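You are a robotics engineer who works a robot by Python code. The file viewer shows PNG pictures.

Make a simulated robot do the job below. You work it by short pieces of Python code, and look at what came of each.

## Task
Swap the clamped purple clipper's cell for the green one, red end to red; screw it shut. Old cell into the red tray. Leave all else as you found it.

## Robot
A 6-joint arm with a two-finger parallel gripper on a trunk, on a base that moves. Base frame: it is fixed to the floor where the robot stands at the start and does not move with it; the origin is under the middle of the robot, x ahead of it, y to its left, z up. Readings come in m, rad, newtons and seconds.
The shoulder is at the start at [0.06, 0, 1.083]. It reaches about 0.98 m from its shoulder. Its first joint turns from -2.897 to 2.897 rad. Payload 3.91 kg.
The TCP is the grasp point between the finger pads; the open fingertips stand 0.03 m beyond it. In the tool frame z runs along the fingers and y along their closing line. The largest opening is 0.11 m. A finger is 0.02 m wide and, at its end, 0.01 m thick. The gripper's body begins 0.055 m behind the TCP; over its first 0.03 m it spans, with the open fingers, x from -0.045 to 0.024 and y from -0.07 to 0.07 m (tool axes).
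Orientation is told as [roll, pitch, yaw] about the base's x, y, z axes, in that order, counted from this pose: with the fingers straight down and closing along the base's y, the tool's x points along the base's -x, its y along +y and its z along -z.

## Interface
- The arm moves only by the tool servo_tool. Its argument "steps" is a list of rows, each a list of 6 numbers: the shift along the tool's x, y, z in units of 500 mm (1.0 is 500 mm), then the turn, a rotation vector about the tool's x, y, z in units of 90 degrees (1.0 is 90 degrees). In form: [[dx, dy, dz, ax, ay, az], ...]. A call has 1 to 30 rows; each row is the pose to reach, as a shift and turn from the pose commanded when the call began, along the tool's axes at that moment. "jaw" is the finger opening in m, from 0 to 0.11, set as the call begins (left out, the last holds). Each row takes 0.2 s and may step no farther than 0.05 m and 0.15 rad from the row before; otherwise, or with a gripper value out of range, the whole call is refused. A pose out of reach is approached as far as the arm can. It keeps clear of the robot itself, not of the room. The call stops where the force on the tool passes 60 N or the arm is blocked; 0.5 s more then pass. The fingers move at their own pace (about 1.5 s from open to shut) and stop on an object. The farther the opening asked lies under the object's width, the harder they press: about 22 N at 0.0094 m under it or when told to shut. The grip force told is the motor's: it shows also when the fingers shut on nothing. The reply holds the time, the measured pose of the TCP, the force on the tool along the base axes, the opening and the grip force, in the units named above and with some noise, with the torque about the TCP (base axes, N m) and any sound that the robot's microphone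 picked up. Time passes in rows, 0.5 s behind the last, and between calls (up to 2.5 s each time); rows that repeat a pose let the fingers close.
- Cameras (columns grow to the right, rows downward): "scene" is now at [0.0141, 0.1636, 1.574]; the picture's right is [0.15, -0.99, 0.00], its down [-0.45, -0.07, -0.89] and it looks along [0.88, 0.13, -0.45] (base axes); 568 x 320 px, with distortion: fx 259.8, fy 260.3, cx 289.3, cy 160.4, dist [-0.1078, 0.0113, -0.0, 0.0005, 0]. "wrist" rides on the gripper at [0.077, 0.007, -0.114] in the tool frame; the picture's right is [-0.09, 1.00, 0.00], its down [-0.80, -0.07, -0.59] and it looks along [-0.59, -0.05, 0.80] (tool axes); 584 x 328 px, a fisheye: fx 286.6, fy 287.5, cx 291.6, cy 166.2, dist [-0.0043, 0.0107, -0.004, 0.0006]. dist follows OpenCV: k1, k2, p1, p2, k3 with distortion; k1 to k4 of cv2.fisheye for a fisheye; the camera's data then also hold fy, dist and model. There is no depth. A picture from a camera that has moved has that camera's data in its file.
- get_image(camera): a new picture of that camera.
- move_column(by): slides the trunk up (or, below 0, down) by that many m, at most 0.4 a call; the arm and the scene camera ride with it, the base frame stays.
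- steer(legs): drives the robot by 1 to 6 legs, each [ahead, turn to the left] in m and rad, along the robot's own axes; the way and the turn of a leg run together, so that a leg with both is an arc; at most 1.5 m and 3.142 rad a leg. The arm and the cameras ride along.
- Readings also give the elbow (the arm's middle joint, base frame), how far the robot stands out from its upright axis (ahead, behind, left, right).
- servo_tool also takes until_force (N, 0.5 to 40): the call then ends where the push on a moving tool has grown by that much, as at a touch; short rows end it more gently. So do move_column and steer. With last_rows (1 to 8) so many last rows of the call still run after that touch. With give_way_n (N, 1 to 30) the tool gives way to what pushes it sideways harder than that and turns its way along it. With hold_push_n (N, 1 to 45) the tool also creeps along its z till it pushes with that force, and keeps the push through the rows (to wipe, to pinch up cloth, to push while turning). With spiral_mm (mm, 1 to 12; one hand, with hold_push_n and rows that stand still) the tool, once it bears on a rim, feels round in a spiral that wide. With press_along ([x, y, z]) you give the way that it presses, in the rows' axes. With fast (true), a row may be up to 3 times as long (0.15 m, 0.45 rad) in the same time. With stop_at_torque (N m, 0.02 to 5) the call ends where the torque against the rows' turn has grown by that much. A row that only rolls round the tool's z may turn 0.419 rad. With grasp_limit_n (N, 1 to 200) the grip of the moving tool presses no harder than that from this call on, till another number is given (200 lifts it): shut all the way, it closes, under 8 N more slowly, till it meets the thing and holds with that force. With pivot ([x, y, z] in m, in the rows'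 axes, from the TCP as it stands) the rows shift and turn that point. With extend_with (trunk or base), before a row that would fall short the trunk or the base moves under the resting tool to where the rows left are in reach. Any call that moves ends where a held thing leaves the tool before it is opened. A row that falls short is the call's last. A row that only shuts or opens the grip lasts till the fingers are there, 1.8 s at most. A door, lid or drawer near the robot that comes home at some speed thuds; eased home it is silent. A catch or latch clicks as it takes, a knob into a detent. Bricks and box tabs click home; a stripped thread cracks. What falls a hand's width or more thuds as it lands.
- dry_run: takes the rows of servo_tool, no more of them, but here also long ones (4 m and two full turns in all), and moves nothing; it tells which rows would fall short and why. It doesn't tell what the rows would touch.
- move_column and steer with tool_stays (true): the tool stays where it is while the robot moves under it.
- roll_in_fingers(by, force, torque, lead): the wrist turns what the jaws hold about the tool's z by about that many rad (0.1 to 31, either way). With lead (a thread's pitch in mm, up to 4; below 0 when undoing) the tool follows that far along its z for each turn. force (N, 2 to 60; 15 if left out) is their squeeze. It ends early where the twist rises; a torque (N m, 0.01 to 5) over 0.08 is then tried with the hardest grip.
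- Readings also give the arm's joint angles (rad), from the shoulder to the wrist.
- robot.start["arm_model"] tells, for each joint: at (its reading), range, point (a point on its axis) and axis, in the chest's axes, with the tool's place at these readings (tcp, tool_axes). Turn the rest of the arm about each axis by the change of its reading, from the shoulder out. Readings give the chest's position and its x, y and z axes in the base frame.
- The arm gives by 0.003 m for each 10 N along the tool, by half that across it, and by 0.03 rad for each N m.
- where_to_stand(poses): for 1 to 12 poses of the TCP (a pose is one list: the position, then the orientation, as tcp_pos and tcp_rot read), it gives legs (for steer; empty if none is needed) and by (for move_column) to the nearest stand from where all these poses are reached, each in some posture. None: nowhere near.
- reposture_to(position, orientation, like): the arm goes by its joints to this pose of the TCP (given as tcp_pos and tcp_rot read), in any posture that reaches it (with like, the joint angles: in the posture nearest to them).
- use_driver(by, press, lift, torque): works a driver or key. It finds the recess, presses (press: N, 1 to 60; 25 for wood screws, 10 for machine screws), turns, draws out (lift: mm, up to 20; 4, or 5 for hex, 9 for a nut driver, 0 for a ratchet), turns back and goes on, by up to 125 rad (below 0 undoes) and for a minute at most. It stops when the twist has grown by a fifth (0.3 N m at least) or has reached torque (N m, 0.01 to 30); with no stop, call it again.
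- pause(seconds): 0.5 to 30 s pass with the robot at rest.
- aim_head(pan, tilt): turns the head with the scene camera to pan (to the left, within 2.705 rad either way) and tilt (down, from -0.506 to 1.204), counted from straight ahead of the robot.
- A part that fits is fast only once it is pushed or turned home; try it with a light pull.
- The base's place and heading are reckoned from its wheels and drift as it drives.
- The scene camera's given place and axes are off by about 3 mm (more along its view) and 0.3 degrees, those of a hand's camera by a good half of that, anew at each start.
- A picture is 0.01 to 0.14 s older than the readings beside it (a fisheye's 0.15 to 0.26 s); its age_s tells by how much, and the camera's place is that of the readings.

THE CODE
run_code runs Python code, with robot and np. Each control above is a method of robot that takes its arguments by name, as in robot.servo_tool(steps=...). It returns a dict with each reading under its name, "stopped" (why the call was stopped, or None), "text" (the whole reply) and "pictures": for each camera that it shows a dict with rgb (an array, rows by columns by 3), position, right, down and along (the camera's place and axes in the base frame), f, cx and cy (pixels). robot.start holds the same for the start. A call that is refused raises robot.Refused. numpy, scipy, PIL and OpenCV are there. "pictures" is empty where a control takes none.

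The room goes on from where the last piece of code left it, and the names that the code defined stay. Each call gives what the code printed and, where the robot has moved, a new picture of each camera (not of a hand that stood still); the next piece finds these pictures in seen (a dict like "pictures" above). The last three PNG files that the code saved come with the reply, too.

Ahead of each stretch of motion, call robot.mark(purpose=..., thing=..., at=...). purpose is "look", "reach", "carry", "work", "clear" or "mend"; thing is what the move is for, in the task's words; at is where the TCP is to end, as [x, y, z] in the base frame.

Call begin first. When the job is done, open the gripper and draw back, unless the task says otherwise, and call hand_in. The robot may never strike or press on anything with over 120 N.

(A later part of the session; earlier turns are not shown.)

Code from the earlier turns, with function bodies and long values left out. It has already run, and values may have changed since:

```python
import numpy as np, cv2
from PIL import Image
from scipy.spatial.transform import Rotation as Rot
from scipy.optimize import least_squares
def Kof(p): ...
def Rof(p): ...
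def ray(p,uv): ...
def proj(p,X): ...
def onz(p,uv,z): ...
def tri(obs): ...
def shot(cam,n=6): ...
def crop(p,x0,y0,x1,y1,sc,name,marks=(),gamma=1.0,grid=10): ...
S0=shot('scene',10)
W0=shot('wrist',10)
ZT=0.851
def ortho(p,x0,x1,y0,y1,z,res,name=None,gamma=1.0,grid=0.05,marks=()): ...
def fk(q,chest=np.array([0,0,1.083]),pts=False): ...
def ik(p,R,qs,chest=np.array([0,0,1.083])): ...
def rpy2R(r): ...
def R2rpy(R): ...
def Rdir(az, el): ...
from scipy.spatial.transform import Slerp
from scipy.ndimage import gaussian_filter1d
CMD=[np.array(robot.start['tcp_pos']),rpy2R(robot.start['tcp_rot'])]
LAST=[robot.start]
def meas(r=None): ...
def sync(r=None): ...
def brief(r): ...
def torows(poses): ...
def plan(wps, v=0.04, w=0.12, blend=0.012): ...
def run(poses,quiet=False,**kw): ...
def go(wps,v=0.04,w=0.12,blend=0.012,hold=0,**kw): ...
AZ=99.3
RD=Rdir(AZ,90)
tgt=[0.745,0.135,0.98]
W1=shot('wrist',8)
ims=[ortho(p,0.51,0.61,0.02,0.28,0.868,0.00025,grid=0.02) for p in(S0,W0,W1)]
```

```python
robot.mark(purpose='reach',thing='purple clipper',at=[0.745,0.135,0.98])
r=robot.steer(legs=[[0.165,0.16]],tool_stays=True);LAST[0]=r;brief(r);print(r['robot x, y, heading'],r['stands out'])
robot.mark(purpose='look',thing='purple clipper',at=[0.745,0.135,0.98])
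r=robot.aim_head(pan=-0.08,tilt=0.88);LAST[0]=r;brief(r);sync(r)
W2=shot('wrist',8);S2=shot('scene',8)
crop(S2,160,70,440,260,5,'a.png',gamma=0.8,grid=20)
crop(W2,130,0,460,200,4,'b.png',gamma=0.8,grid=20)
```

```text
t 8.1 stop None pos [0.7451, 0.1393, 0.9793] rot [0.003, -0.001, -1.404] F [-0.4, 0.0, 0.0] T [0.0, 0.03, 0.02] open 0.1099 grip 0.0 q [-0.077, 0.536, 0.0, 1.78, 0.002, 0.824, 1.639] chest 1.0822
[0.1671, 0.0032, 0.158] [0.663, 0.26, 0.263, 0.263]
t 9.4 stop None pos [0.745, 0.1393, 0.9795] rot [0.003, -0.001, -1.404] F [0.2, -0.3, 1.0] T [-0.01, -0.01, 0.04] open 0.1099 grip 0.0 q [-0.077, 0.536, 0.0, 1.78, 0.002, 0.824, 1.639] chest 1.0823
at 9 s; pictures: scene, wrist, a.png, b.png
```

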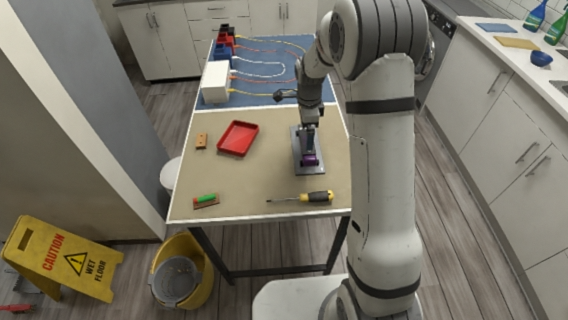

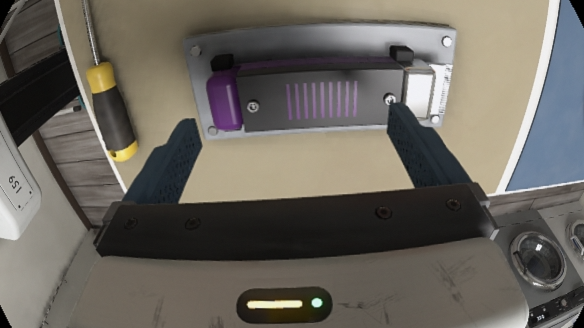

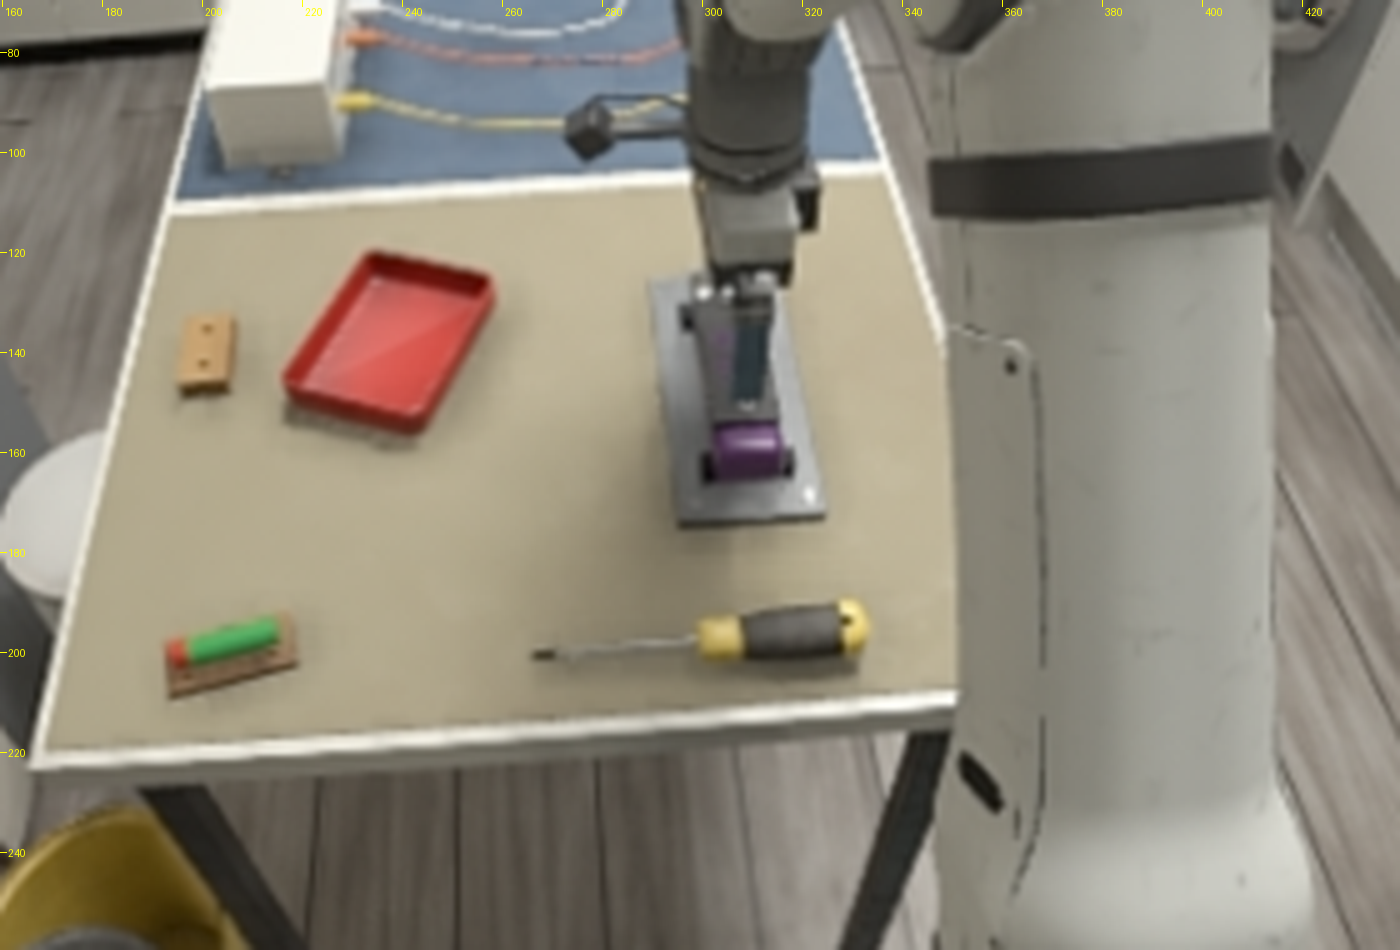

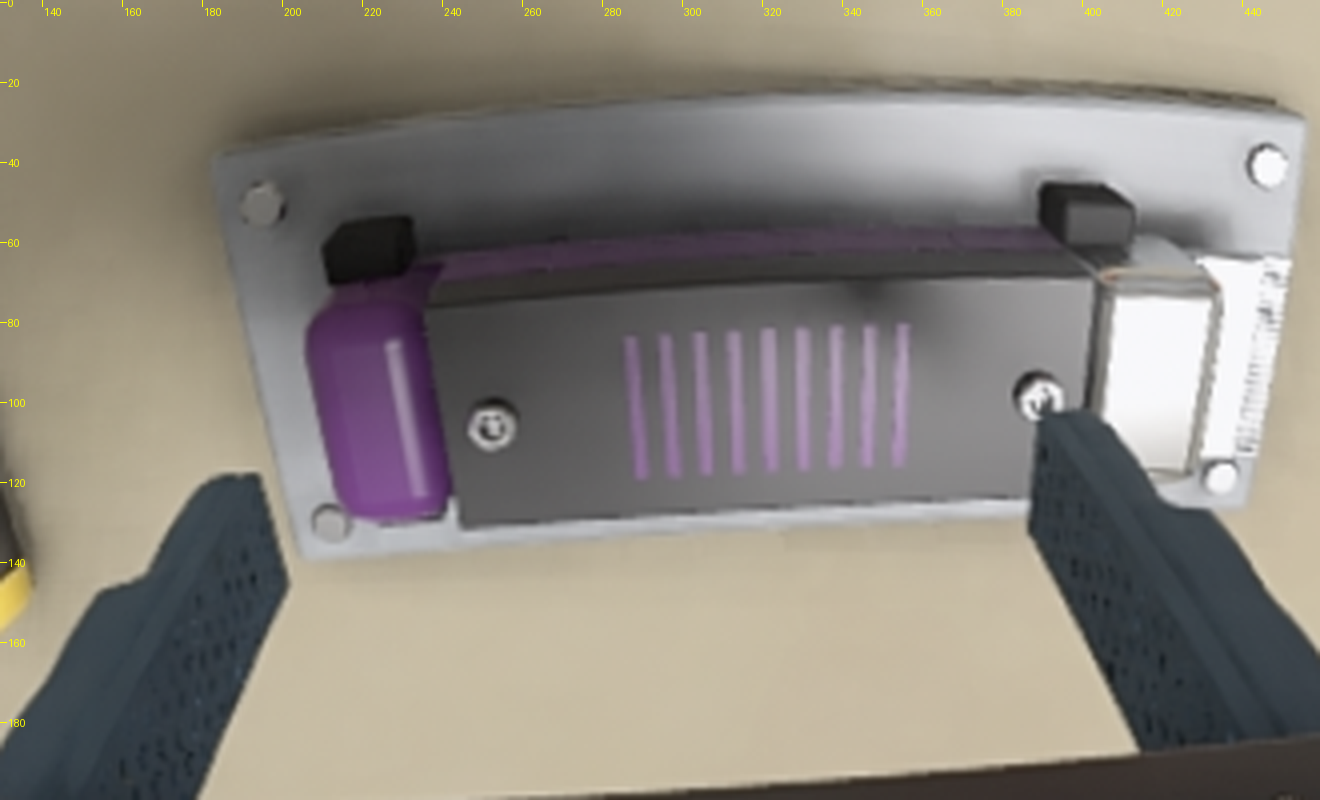

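```python
def chestT(r=None):
    r=r or LAST[0];return np.array(r['chest position']),np.array(r['chest axes']).T
def ikb(p,R,qs=None):
    c,A=chestT();qs=LAST[0]['joint angles'] if qs is None else qs
    return ik(A.T@(np.array(p)-c),A.T@R,qs,chest=np.zeros(3))
print(LAST[0]['chest axes'],ikb(*meas()))
print(onz(W2,(252.3,106.8),0.9016),onz(W1,(251.7,101),0.9016))
q=None
for p,R in [((0.572,0.032,0.921),Rdir(97,40)),((0.566,0.078,0.882),Rdir(97,40)),((0.59,-0.035,0.882),Rdir(99,40)),((0.59,-0.025,0.867),Rdir(99,4.5)),((0.60,-0.12,0.875),Rdir(99,4.5)),((0.62,0.0,1.0),Rdir(99,40)),((0.715,0.128,1.08),RD),((0.818,0.145,1.10),RD),((0.53,0.435,0.89),Rdir(20,90)),((0.79,0.39,0.89),Rdir(10,90))]:
    q,e,ok=ikb(p,R,q);print(p,q,round(e,4),ok)
tgt=[0.572,0.030,0.925]
robot.mark(purpose='reach',thing='screwdriver',at=tgt)
r=go([([0.68,0.08,0.985],Rdir(98,72)),(tgt,Rdir(97,40))],blend=0.03,jaw=0.065)
W3=shot('wrist',8);S3=shot('scene',8)
crop(W3,200,0,530,200,4,'a.png',gamma=0.8,grid=20)
```

```text
[[0.9873, 0.1591, -0.0002], [-0.1591, 0.9873, 0.0], [0.0002, 0.0001, 1.0]] (array([-0.079 ,  0.5349,  0.    ,  1.7798, -0.0016,  0.824 ,  1.6437]), np.float64(4.38243288538587e-10), True)
[0.7158 0.1278 0.9016] [0.7158 0.1294 0.9016]
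(0.572, 0.032, 0.921) [0.5178 0.577  0.     2.2783 0.9165 1.028  0.2967] 0.0 True
(0.566, 0.078, 0.882) [0.4072 0.6661 0.     2.321  1.0902 0.9368 0.179 ] 0.0 True
(0.59, -0.035, 0.882) [0.6407 0.7268 0.     2.1159 0.7773 1.0705 0.2729] 0.0 True
(0.59, -0.025, 0.867) [0.7035 1.0664 0.     1.9182 0.8665 1.594  0.1196] 0.0 True
(0.6, -0.12, 0.875) [0.8485 1.1005 0.     1.7184 0.734  1.734  0.2145] 0.0 True
(0.62, 0.0, 1.0) [0.5411 0.4769 0.     2.0841 0.7679 1.2431 0.5203] 0.0 True
(0.715, 0.128, 1.08) [-0.0707  0.3381  0.      1.7858  0.      1.0178  1.6388] 0.0 True
(0.818, 0.145, 1.1) [-0.0593  0.5691  0.      1.3589  0.      1.2137  1.6273] 0.0 True
(0.53, 0.435, 0.89) [-0.7855  0.6613  0.      1.8629 -0.0001  0.6174  3.7377] 0.0 False
(0.79, 0.39, 0.89) [-0.4288  0.979   0.      1.196  -0.      0.9667  3.5555] 0.0 False
t 11.7 stop None pos [0.5711, 0.0299, 0.9252] rot [-0.001, 0.874, -1.451] F [-0.3, 0.6, 0.5] T [-0.04, -0.01, 0.02] open 0.0654 grip 0.1 q [0.525, 0.567, 0.0, 2.278, 0.906, 1.038, 0.305] chest 1.0823
    ["joints allow a turn about the tool's z of: [2.618, -3.316]"]
at 12 s; pictures: scene, wrist, a.png
```

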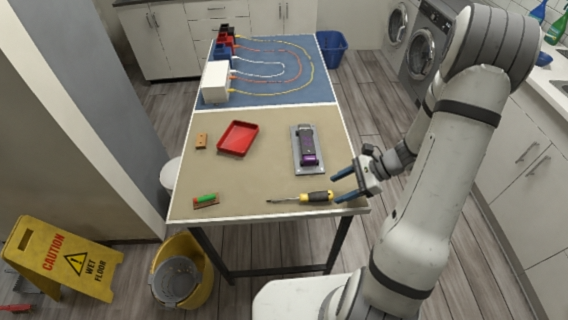

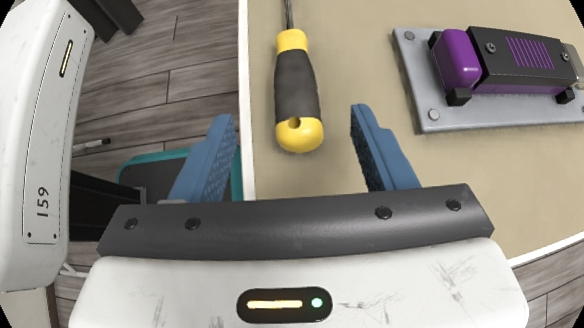

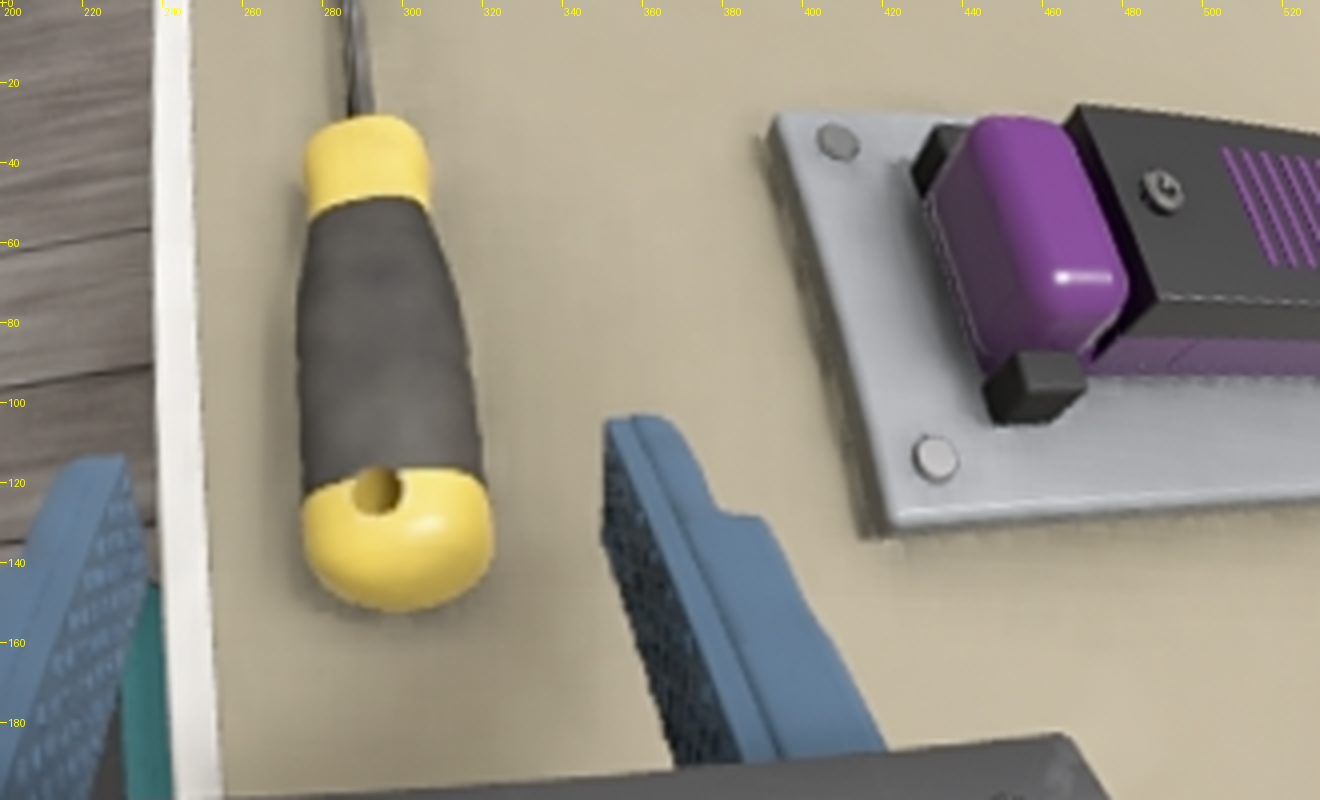

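```python
crop(W3,460,15,584,115,10,'a.png',gamma=0.7,grid=5)
crop(W2,180,30,300,145,10,'b.png',gamma=0.7,grid=5)
crop(W2,340,20,460,135,10,'c.png',gamma=0.8,grid=5)
```

```text
at 12 s; pictures: a.png, b.png, c.png
```

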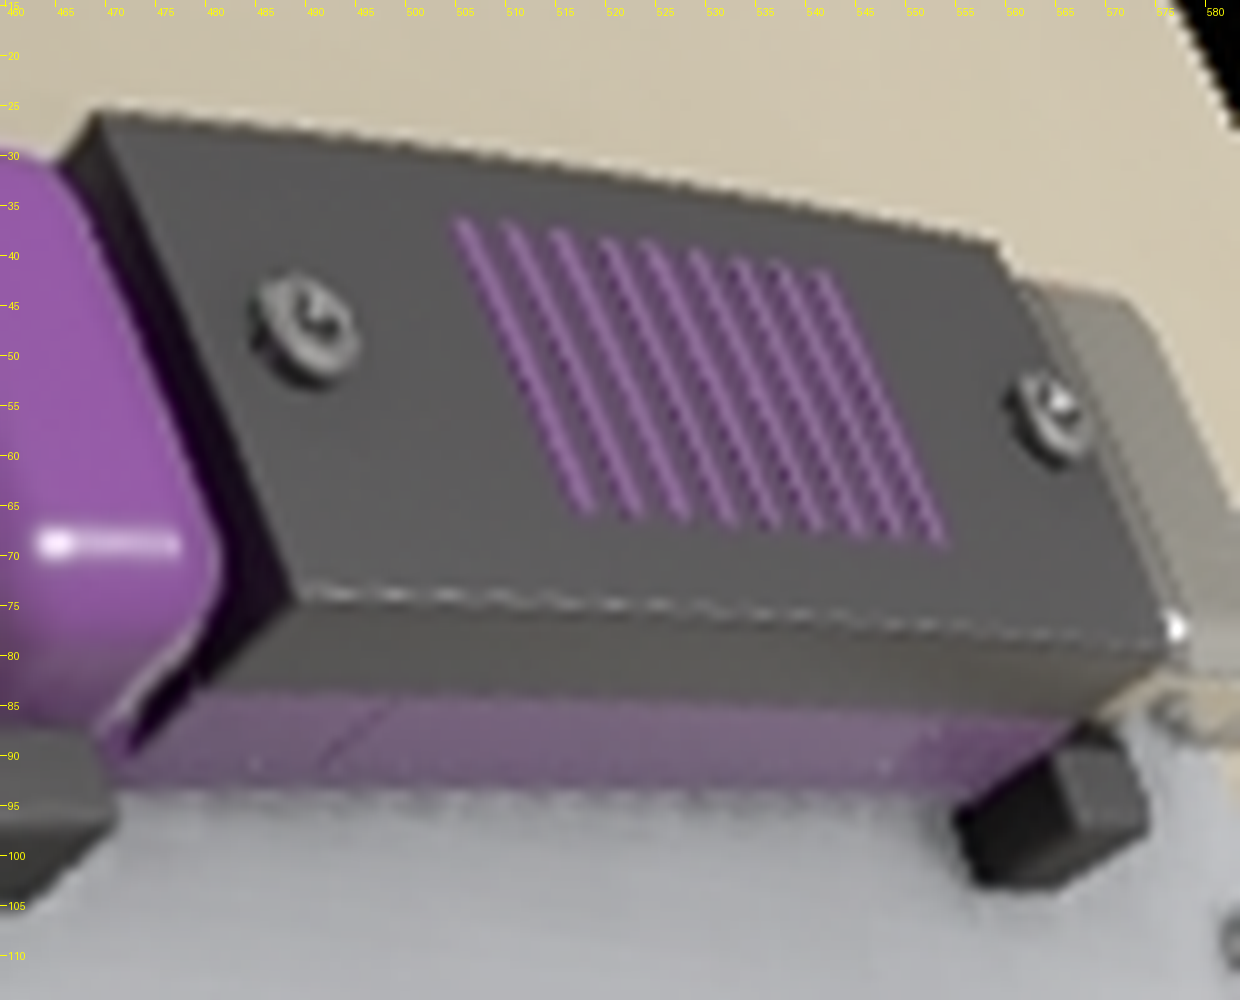

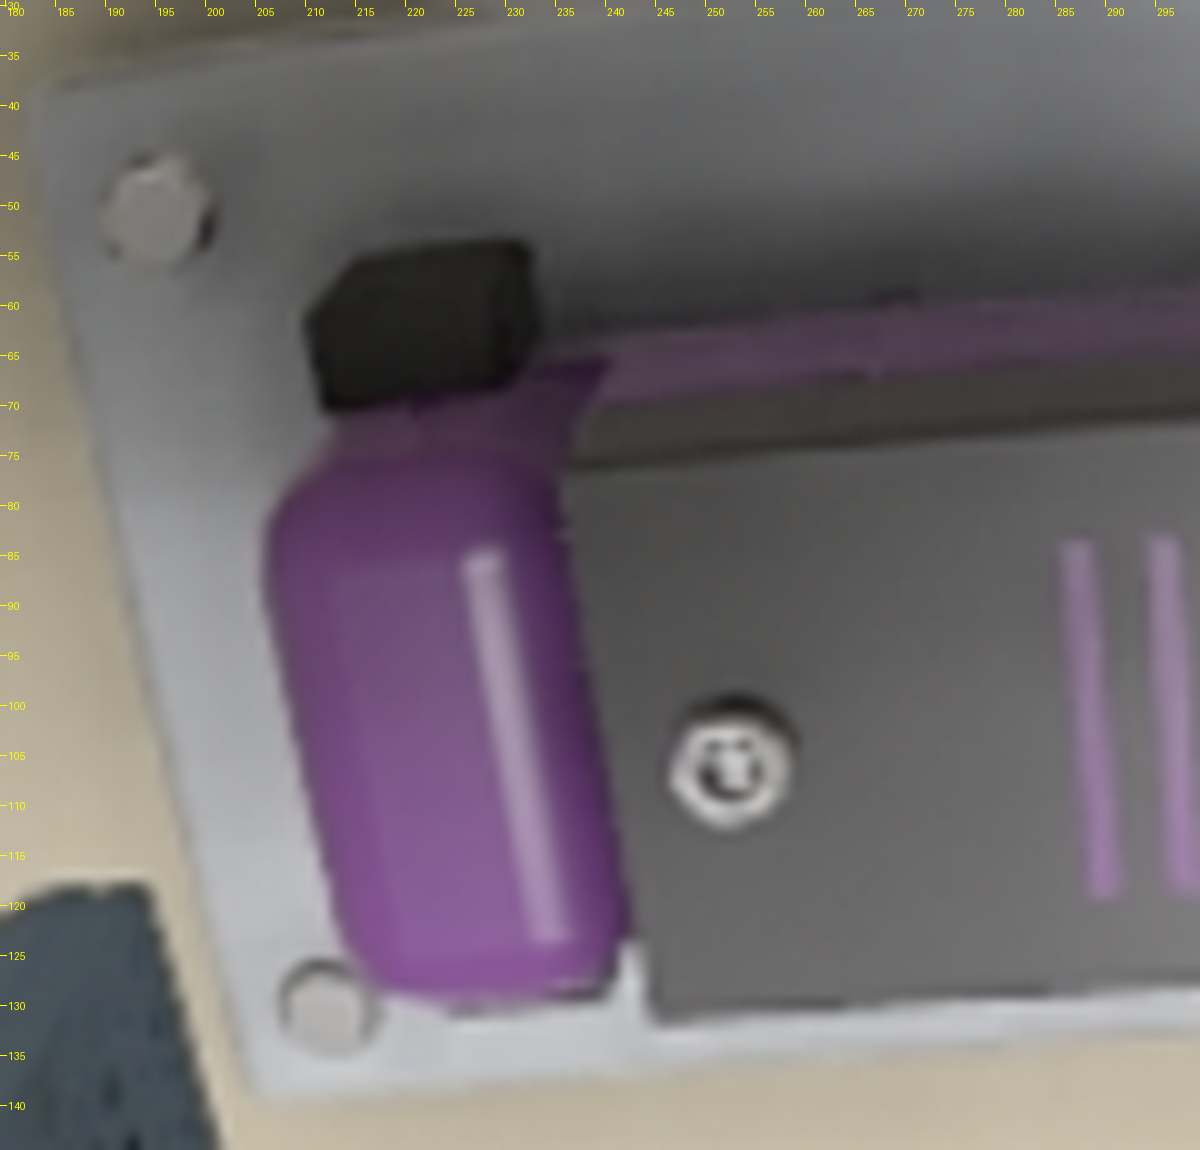

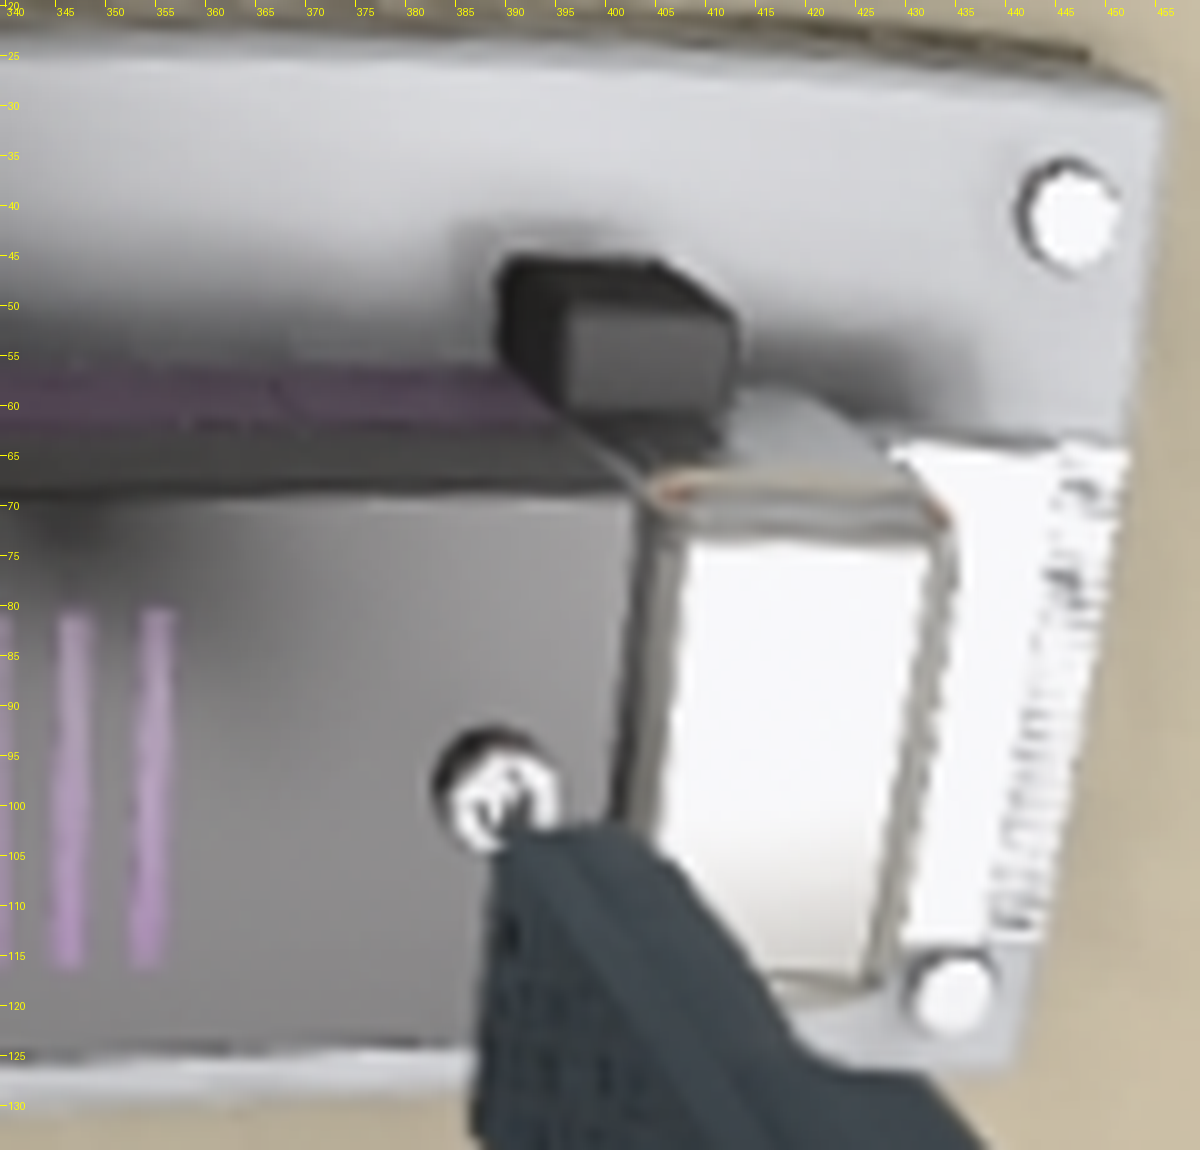

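```python
F={'s1':[(W2,(252.4,106.6)),(W3,(490.3,46.7))],'s2':[(W2,(389.8,99.4)),(W3,(564.7,55.8))],
'cNL':[(W2,(235,76.6)),(W3,(469.2,25.4))],'cNR':[(W2,(244.3,132)),(W3,(489,74.2))],'cFL':[(W2,(403.2,69)),(W3,(559,38.9))],
'bNL':[(W2,(194.8,51.2)),(W3,(409,34.8))],'bNR':[(W2,(212,130.8)),(W3,(433.3,113.6))],
'st1L':[(W2,(287.1,83.6)),(W3,(505.4,36.2))],'st1R':[(W2,(290,119.5)),(W3,(518.3,66))],'st9L':[(W2,(355.3,80.3)),(W3,(541.4,41.5))],'st9R':[(W2,(354,116.3)),(W3,(553.6,69))],
'hole':[(W2,(113.2,153.3)),(W3,(293.7,122))]}
PT={}
for k,o in F.items():
    PT[k],e=tri(o);print(k,PT[k],e)
print(np.linalg.norm(PT['s1']-PT['s2']),np.degrees(np.arctan2(*(PT['s2']-PT['s1'])[[1,0]])))
def zat(p,uv,xy):
    f=least_squares(lambda z:proj(p,[xy[0],xy[1],z[0]])-uv,[0.88]);return f.x[0],f.fun
print('cover bottom',zat(W3,(479.5,83.3),PT['cNR']),'body bottom',zat(W3,(469,93),PT['cNR']))
ims=[ortho(p,0.52,0.61,0.02,0.28,0.868,0.00025,grid=0.02) for p in(S2,W2,W3)]
Image.fromarray(np.vstack([np.array(i) for i in ims])).save('a.png')
for uv in [(510,258),(583,231),(237,20),(242,190)]: print(uv,onz(W3,uv,0.851))
ortho(S3,0.45,1.0,-0.15,0.6,ZT,0.0007,'b.png')
```

```text
s1 [0.716  0.1294 0.9043] [array([-0.22, -0.18]), array([0.28, 0.13])]
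s2 [0.8161 0.145  0.9042] [array([-0.43, -0.51]), array([0.91, 0.22])]
cNL [0.703  0.1506 0.9012] [array([0.16, 0.12]), array([-0.2 , -0.11])]
cNR [0.7096 0.1054 0.9006] [array([0., 0.]), array([-0., -0.])]
cFL [0.8224 0.1689 0.9009] [array([-0.27, -0.31]), array([0.58, 0.14])]
bNL [0.662  0.1604 0.8654] [array([-0.28, -0.17]), array([0.27, 0.19])]
bNR [0.6735 0.0846 0.8654] [array([-0.24, -0.17]), array([0.21, 0.13])]
st1L [0.7399 0.1479 0.9017] [array([-0.24, -0.22]), array([0.37, 0.16])]
st1R [0.7442 0.1192 0.9012] [array([-0.21, -0.21]), array([0.3 , 0.12])]
st9L [0.788  0.1552 0.9017] [array([-0.21, -0.23]), array([0.4 , 0.12])]
st9R [0.7922 0.1266 0.9015] [array([-0.32, -0.37]), array([0.58, 0.17])]
hole [0.5675 0.0637 0.8821] [array([-0.02, -0.01]), array([0.01, 0.01])]
0.10127516851878145 8.885056258776286
cover bottom (np.float64(0.8858373659971887), array([0.3157, 0.3104])) body bottom (np.float64(0.8681010803004262), array([0.7551, 0.7552]))
(510, 258) [ 0.7524 -0.028   0.851 ]
(583, 231) [ 0.8624 -0.0109  0.851 ]
(237, 20) [0.5025 0.1843 0.851 ]
(242, 190) [0.5296 0.0211 0.851 ]
at 12 s; pictures: a.png, b.png
```

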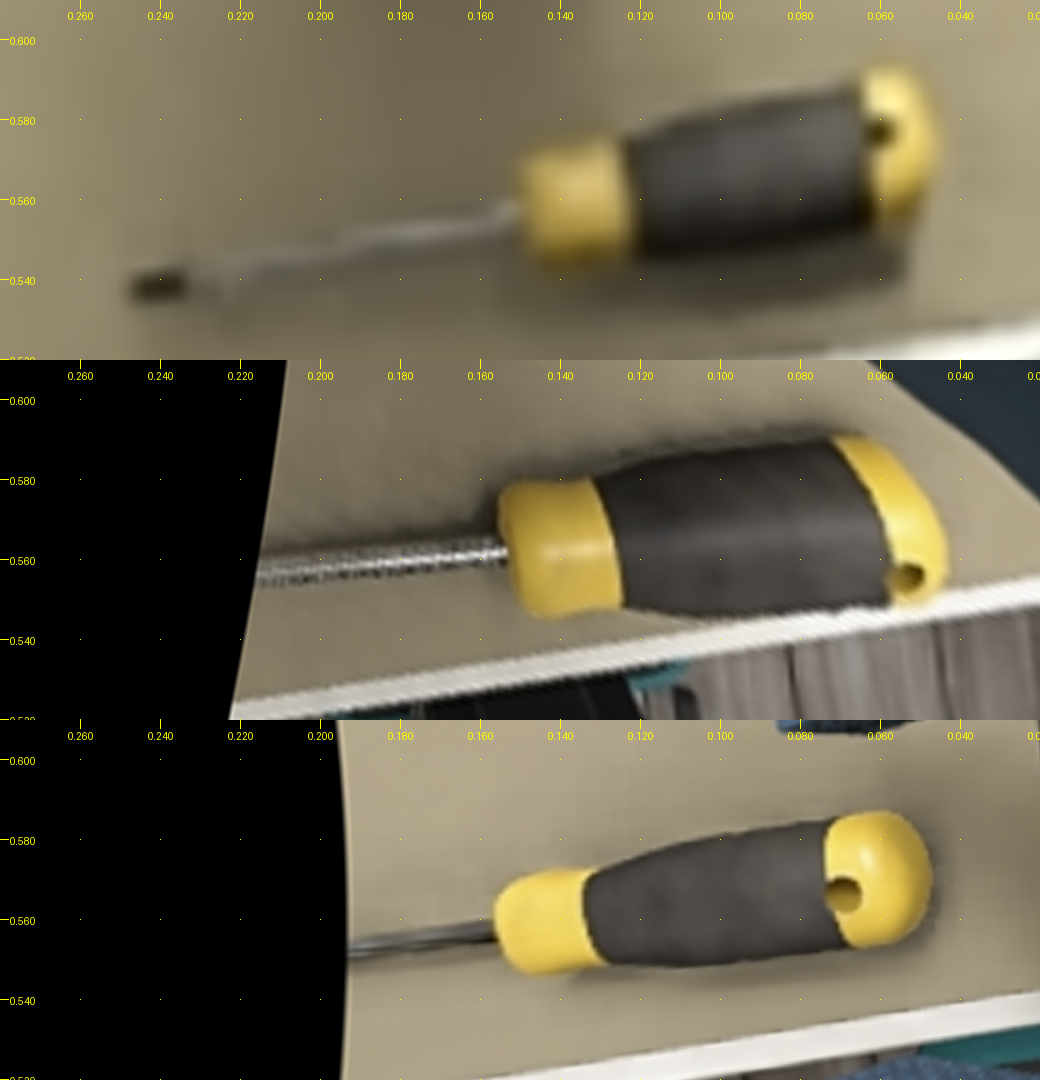

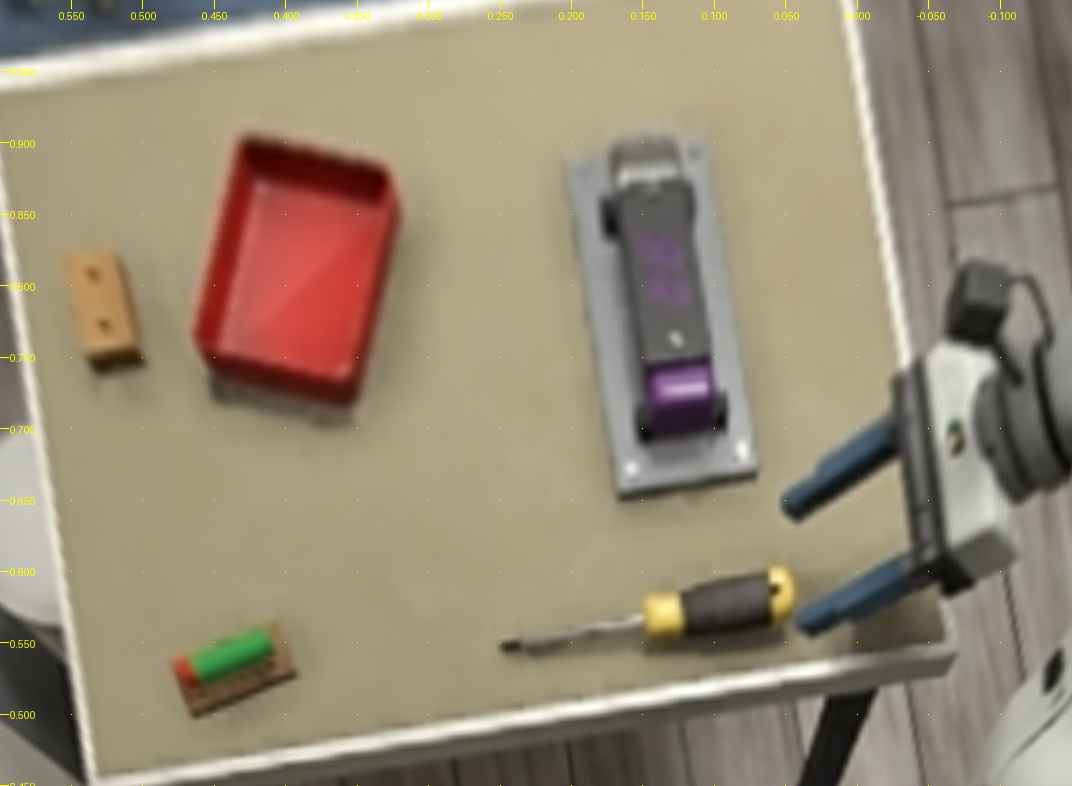

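```python
def fitline(rays,y0,x0):
    def f(v):
        a=np.array([v[0],y0,v[1]]);d=Rdir(v[2],v[3])[:,2]
        return [np.dot(o-a,np.cross(d,e))/np.linalg.norm(np.cross(d,e))*w for o,e,w in rays]
    s=least_squares(f,x0);return s.x,s.fun
def R_(p,x,y,z=0.868,w=1):
    d=np.array([x,y,z])-p['position'];return p['position'],d/np.linalg.norm(d),w
rays=[R_(W2,.5578,.2125),R_(W2,.5618,.16),R_(W2,.563,.141),R_(W2,.5693,.08),R_(W3,.5525,.1913),R_(W3,.5595,.141),R_(W3,.5701,.065)]
print(fitline(rays,0.09,[.566,.867,97,4]))
print(fitline(rays+[R_(S2,.5383,.2475,w=.5),R_(S2,.559,.1363,w=.5),R_(S2,.5665,.075,w=.5)],0.09,[.566,.867,97,4]))
# mat's front edge for table height
crop(W2,50,0,140,200,5,'a.png');crop(W3,220,0,330,200,5,'b.png')
def edge(p,row,x0,x1):
    b=p['rgb'][row,x0:x1,2];g=-np.diff(b);i=np.argmax(g);j=np.arange(max(i-2,0),min(i+3,len(g)));w=np.clip(g[j],0,None);return (x0+.5+(j*w).sum()/w.sum(),row)
e2=[edge(W2,r_,a,b) for r_,a,b in[(20,55,72),(40,62,78),(60,68,83),(175,112,130),(190,118,136)]];e3=[edge(W3,r_,240,262) for r_ in(10,50,100,150,190)]
print(e2,e3)
print(fitline([ray(W2,u)+(1,) for u in e2]+[ray(W3,u)+(1,) for u in e3],0.09,[.53,.85,99,0]))
```

```text
(array([ 0.5666,  0.8662, 97.9842,  3.8242]), array([-0.0003,  0.0001,  0.0005, -0.0003, -0.    ,  0.    , -0.    ]))
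(array([ 0.5665,  0.8659, 97.7598,  3.3539]), array([-0.0005,  0.0001,  0.0005, -0.0002,  0.0003,  0.0001, -0.0002,
       -0.0001, -0.0008,  0.0006]))
[(np.float64(62.7557781201849), 20), (np.float64(68.1775147928994), 40), (np.float64(74.08394160583941), 60), (np.float64(119.54428044280442), 175), (np.float64(126.97483870967741), 190)] [(np.float64(246.92475386779185), 10), (np.float64(247.5551816958277), 50), (np.float64(249.3290282902829), 100), (np.float64(251.965206185567), 150), (np.float64(254.39014539579966), 190)]
(array([ 0.5277,  0.8497, 99.2939,  0.3513]), array([ 0.0001, -0.    , -0.0001, -0.    ,  0.    , -0.0001,  0.0001,
        0.    , -0.0001,  0.    ]))
at 12 s; pictures: a.png, b.png
```

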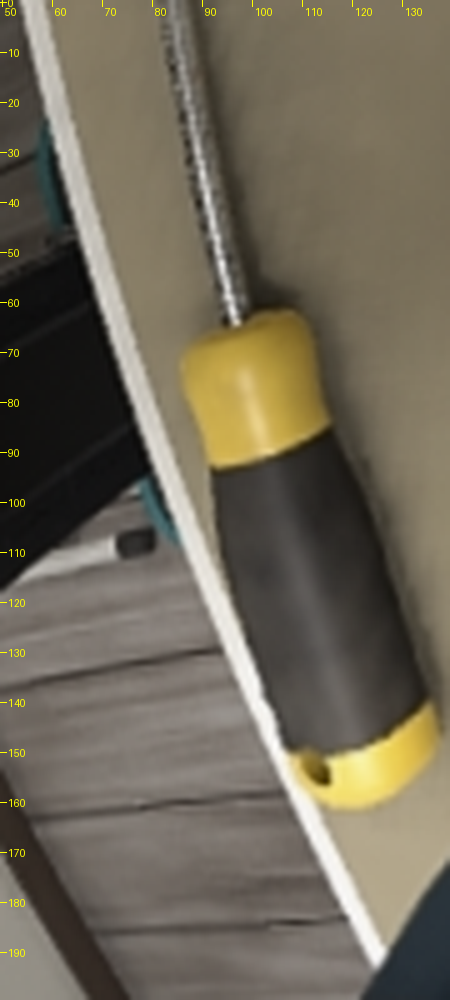

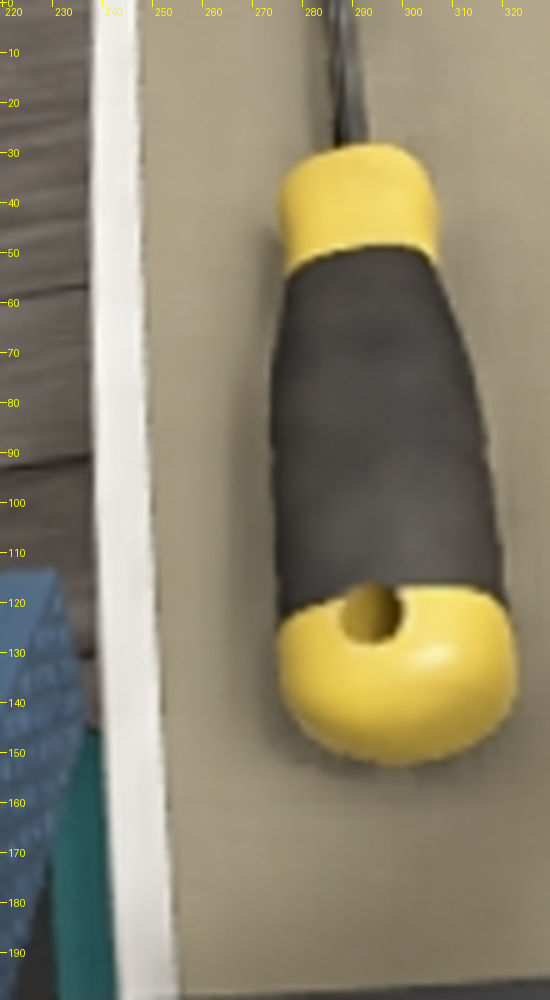

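```python
ZT=0.850
G1=np.array([0.568,0.080,0.880]);RG1=Rdir(98,35)
robot.mark(purpose='reach',thing='screwdriver',at=list(G1))
r=go([(G1,RG1)],v=0.025,jaw=0.055)
def grip(j,**kw): return run([(CMD[0],CMD[1])],jaw=j,**kw)
r=grip(0.0)
```

```text
t 13.0 stop None pos [0.5665, 0.0808, 0.8803] rot [-0.003, 0.964, -1.433] F [0.6, -0.1, 0.3] T [0.02, -0.02, -0.02] open 0.0553 grip 0.2 q [0.426, 0.719, 0.0, 2.29, 1.086, 1.021, 0.145] chest 1.0823
    ["joints allow a turn about the tool's z of: [2.793, -3.142]"]
t 14.0 stop None pos [0.5668, 0.0802, 0.8799] rot [-0.001, 0.964, -1.434] F [0.1, 0.0, 0.0] T [0.01, -0.03, -0.04] open 0.0337 grip 22.0 q [0.428, 0.721, 0.0, 2.29, 1.086, 1.019, 0.143] chest 1.0823
    ['mean force: [0.72, 0.0, 0.55]', "joints allow a turn about the tool's z of: [2.793, -3.142]"]
at 14 s; pictures: scene, wrist
```

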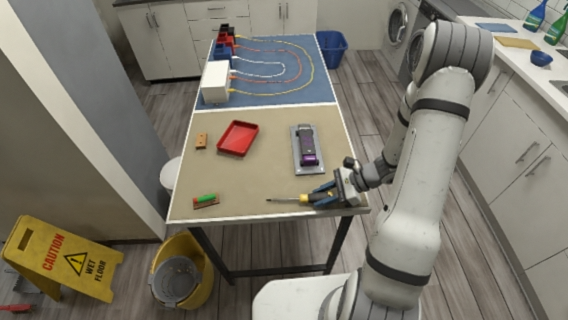

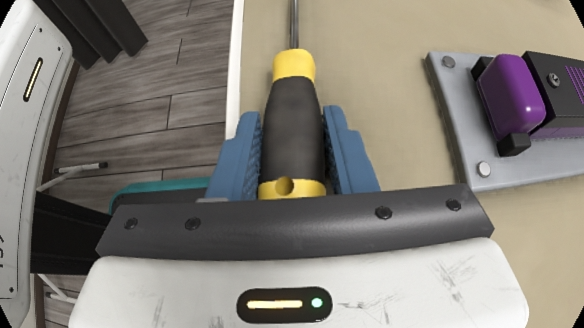

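```python
W4=shot('wrist',8);S4=shot('scene',8)
G2=G1+np.array([0.0246,-0.111,0]);RG2=Rdir(99,35)
robot.mark(purpose='carry',thing='screwdriver',at=list(G2))
up=np.array([0,0,1.])
r=go([(G1+0.018*up,RG1),(G2+0.018*up,RG2),(G2+0.0003*up,RG2)],v=0.022,blend=0.006)
W5=shot('wrist',8);S5=shot('scene',8)
```

```text
t 16.3 stop None pos [0.5944, -0.0329, 0.8783] rot [-0.003, 0.962, -1.416] F [0.6, -0.9, 2.3] T [0.09, -0.01, -0.01] open 0.0333 grip 22.0 q [0.651, 0.778, 0.0, 2.077, 0.798, 1.15, 0.251] chest 1.0823
    ["joints allow a turn about the tool's z of: [2.618, -3.142]"]
at 16 s; pictures: scene, wrist
```

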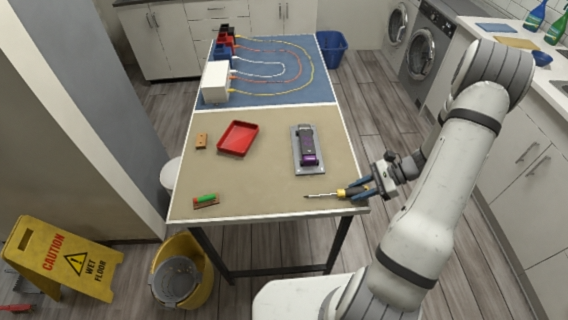

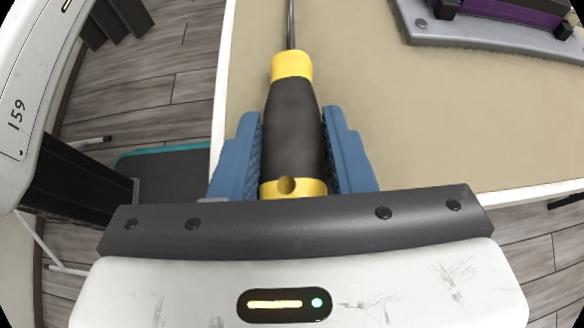

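```python
p_,R_0=meas(robot.start)
CT=np.array([0.077,0.007,-0.114])
_p=np.array([0.4167,-0.2563,1.0954]);_R=rpy2R([0,0,0])
print(_R.T@(W0['position']-_p),'\n',_R.T@Rof(W0))
pw=robot.start['pictures']['wrist'];print(R_0.T@(pw['position']-p_),'\n',R_0.T@Rof(pw))
CT=R_0.T@(pw['position']-p_);CR=R_0.T@Rof(pw)
def tcpof(W):
    R=Rot.from_matrix(Rof(W)@CR.T).as_matrix();return W['position']-R@CT,R
for W in(W0,W1,W2,W3,W4,W5):
    p,R=tcpof(W);print(p,R2rpy(R))
print(CMD[0],R2rpy(CMD[1]))
G3=np.array([0.5925,-0.0226,0.8665]);RG3=Rdir(99.3,3.7)
robot.mark(purpose='reach',thing='screwdriver',at=list(G3))
r=grip(0.046)
r=go([(G3,RG3)],v=0.02,w=0.09)
W6=shot('wrist',8);S6=shot('scene',8)
p,R=tcpof(W6);print(p,R2rpy(R),R2rpy(RG3))
crop(W6,220,10,380,210,5,'a.png',marks=[proj(W6,p+R[:,2]*t) for t in(0,0.03,0.06,0.1,0.14,0.16)])
crop(S6,290,160,410,230,10,'b.png',marks=[proj(S6,p+R[:,2]*t) for t in(0,0.03,0.06,0.1,0.14,0.16)])
```

```text
[ 0.0781  0.0074 -0.1134] 
 [[-0.0885 -0.8014 -0.5915]
 [ 0.9961 -0.0704 -0.0536]
 [ 0.0013 -0.5939  0.8046]]
[ 0.0784  0.0078 -0.1134] 
 [[-0.0875 -0.8009 -0.5924]
 [ 0.9962 -0.0696 -0.053 ]
 [ 0.0012 -0.5947  0.804 ]]
[ 0.4169 -0.2568  1.0953] [-0.     0.001 -0.001]
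[0.7432 0.1358 0.98  ] [ 0.0063 -0.001  -1.4063]
[0.743  0.1391 0.9807] [ 0.0039  0.0008 -1.4033]
[0.5705 0.0278 0.9246] [-0.0002  0.8767 -1.4499]
[0.5643 0.079  0.8783] [-0.0022  0.9632 -1.4354]
[ 0.5943 -0.0328  0.8781] [ 0.0001  0.963  -1.4156]
[ 0.5926 -0.031   0.8803] [ 0.      0.9599 -1.4137]
t 16.8 stop None pos [0.5945, -0.0295, 0.8787] rot [-0.003, 0.962, -1.416] F [-0.5, 0.0, -0.6] T [0.04, 0.01, -0.02] open 0.0461 grip 0.1 q [0.651, 0.778, 0.0, 2.08, 0.801, 1.148, 0.248] chest 1.0822
    ['mean force: [0.65, -0.58, 0.71]', "joints allow a turn about the tool's z of: [2.618, -3.142]"]
t 19.1 stop None pos [0.5916, -0.0222, 0.867] rot [-0.001, 1.508, -1.411] F [0.7, 0.4, 0.5] T [0.02, 0.0, -0.01] open 0.0461 grip 0.0 q [0.696, 1.077, 0.0, 1.908, 0.871, 1.609, 0.119] chest 1.0823
    ["joints allow a turn about the tool's z of: [2.793, -3.142]"]
[ 0.5908 -0.0231  0.8642] [-0.0176  1.5092 -1.4278] [-0.      1.5062 -1.4085]
at 19 s; pictures: scene, wrist, a.png, b.png
```

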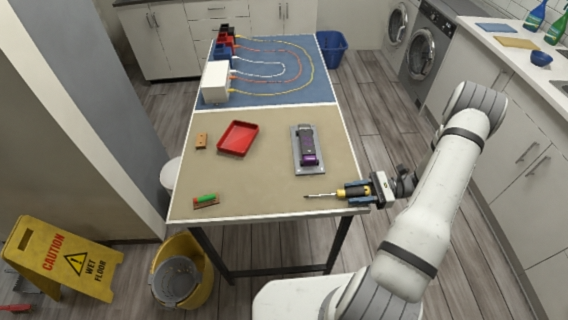

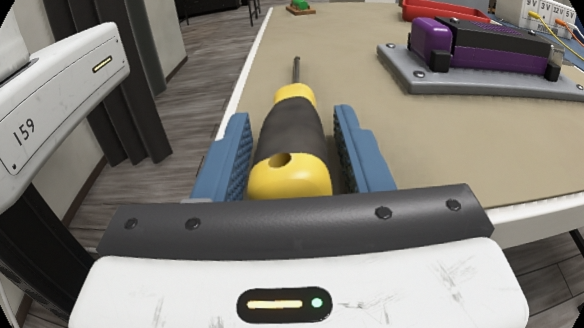

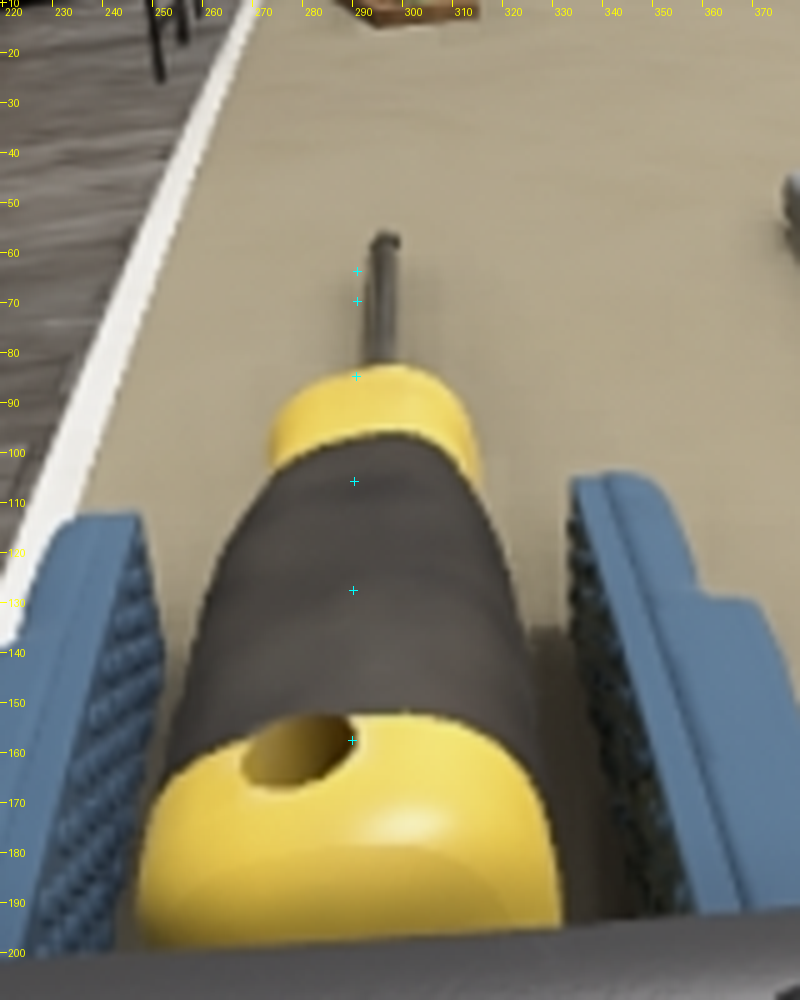

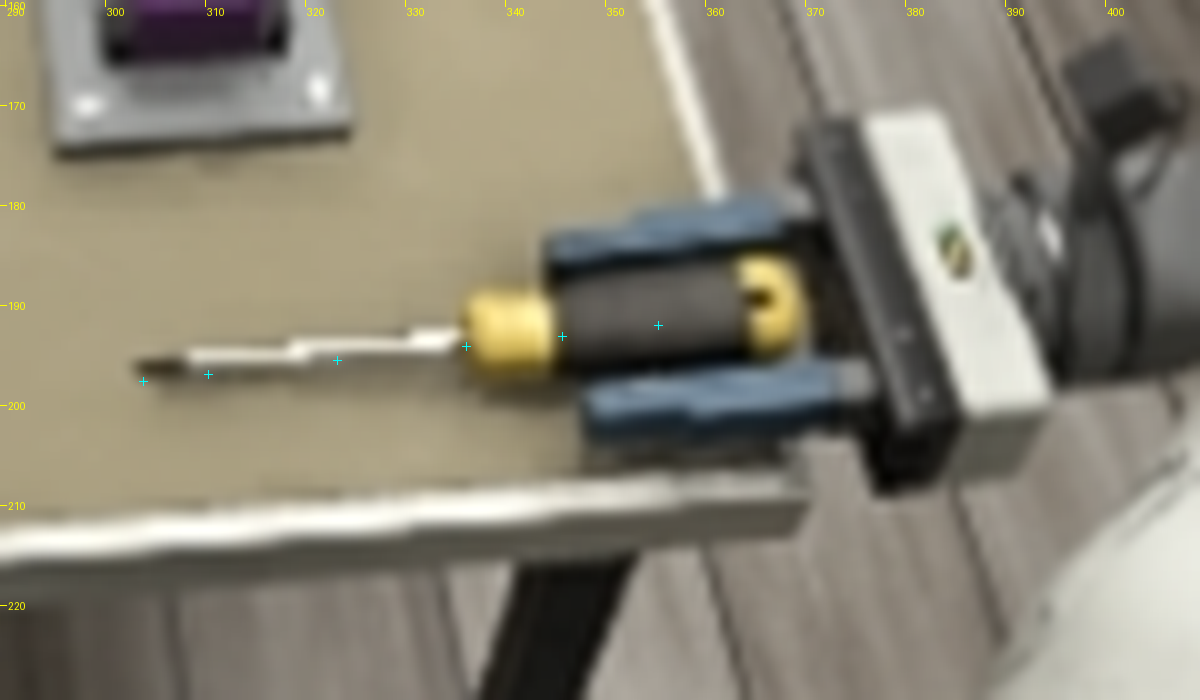

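```python
for i in range(4):
    w=robot.get_image(camera='wrist')['pictures']['wrist'];print(w['position'],w['along'])
print(seen['wrist']['position'],LAST[0]['pictures'].keys(),[LAST[0]['pictures'][k]['position'] for k in LAST[0]['pictures']])
def fkb(r):
    c,A=chestT(r);p,R=fk(np.array(r['joint angles']),np.zeros(3));return c+A@p,A@R
print(fkb(LAST[0])[0],LAST[0]['tcp_pos'],LAST[0]['chest position'])
CT=np.array([0.077,0.007,-0.114])
for W in(W0,W1,W2,W3,W4,W5,W6): print(tcpof(W)[0])
def toolcam(W):
    q=dict(W);q['position']=CT.copy();q['right'],q['down'],q['along']=CR.T;return q
T6=toolcam(W6)
h=0.0461/2
crop(W6,220,40,380,160,8,'a.png',marks=[proj(T6,[0,0,t]) for t in(0,0.03,0.06,0.1,0.14,0.16)]+[proj(T6,[a,b,0.03]) for a in(-.01,.01) for b in(-h,h)],grid=5)
h=0.1099/2
crop(W0,170,90,430,170,5,'b.png',marks=[proj(T6,[a,b,0.03]) for a in(-.01,.01) for b in(-h,h)])
```

```text
[ 0.6159 -0.1288  0.9494] [-0.1755  0.7475 -0.6406]
[ 0.6159 -0.1288  0.9494] [-0.1755  0.7475 -0.6406]
[ 0.6159 -0.1288  0.9494] [-0.1755  0.7475 -0.6406]
[ 0.6159 -0.1288  0.9494] [-0.1755  0.7475 -0.6406]
[ 0.6159 -0.1288  0.9494] dict_keys([]) []
[ 0.5921 -0.0229  0.8663] [0.5916, -0.0222, 0.867] [0.1661, 0.0033, 1.0823]
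[ 0.4155 -0.256   1.0947]
[0.7438 0.1373 0.9794]
[0.7436 0.1407 0.9801]
[0.5712 0.0292 0.9253]
[0.5649 0.0804 0.8791]
[ 0.5949 -0.0314  0.8789]
[ 0.5915 -0.0223  0.8655]
at 19 s; pictures: a.png, b.png
```

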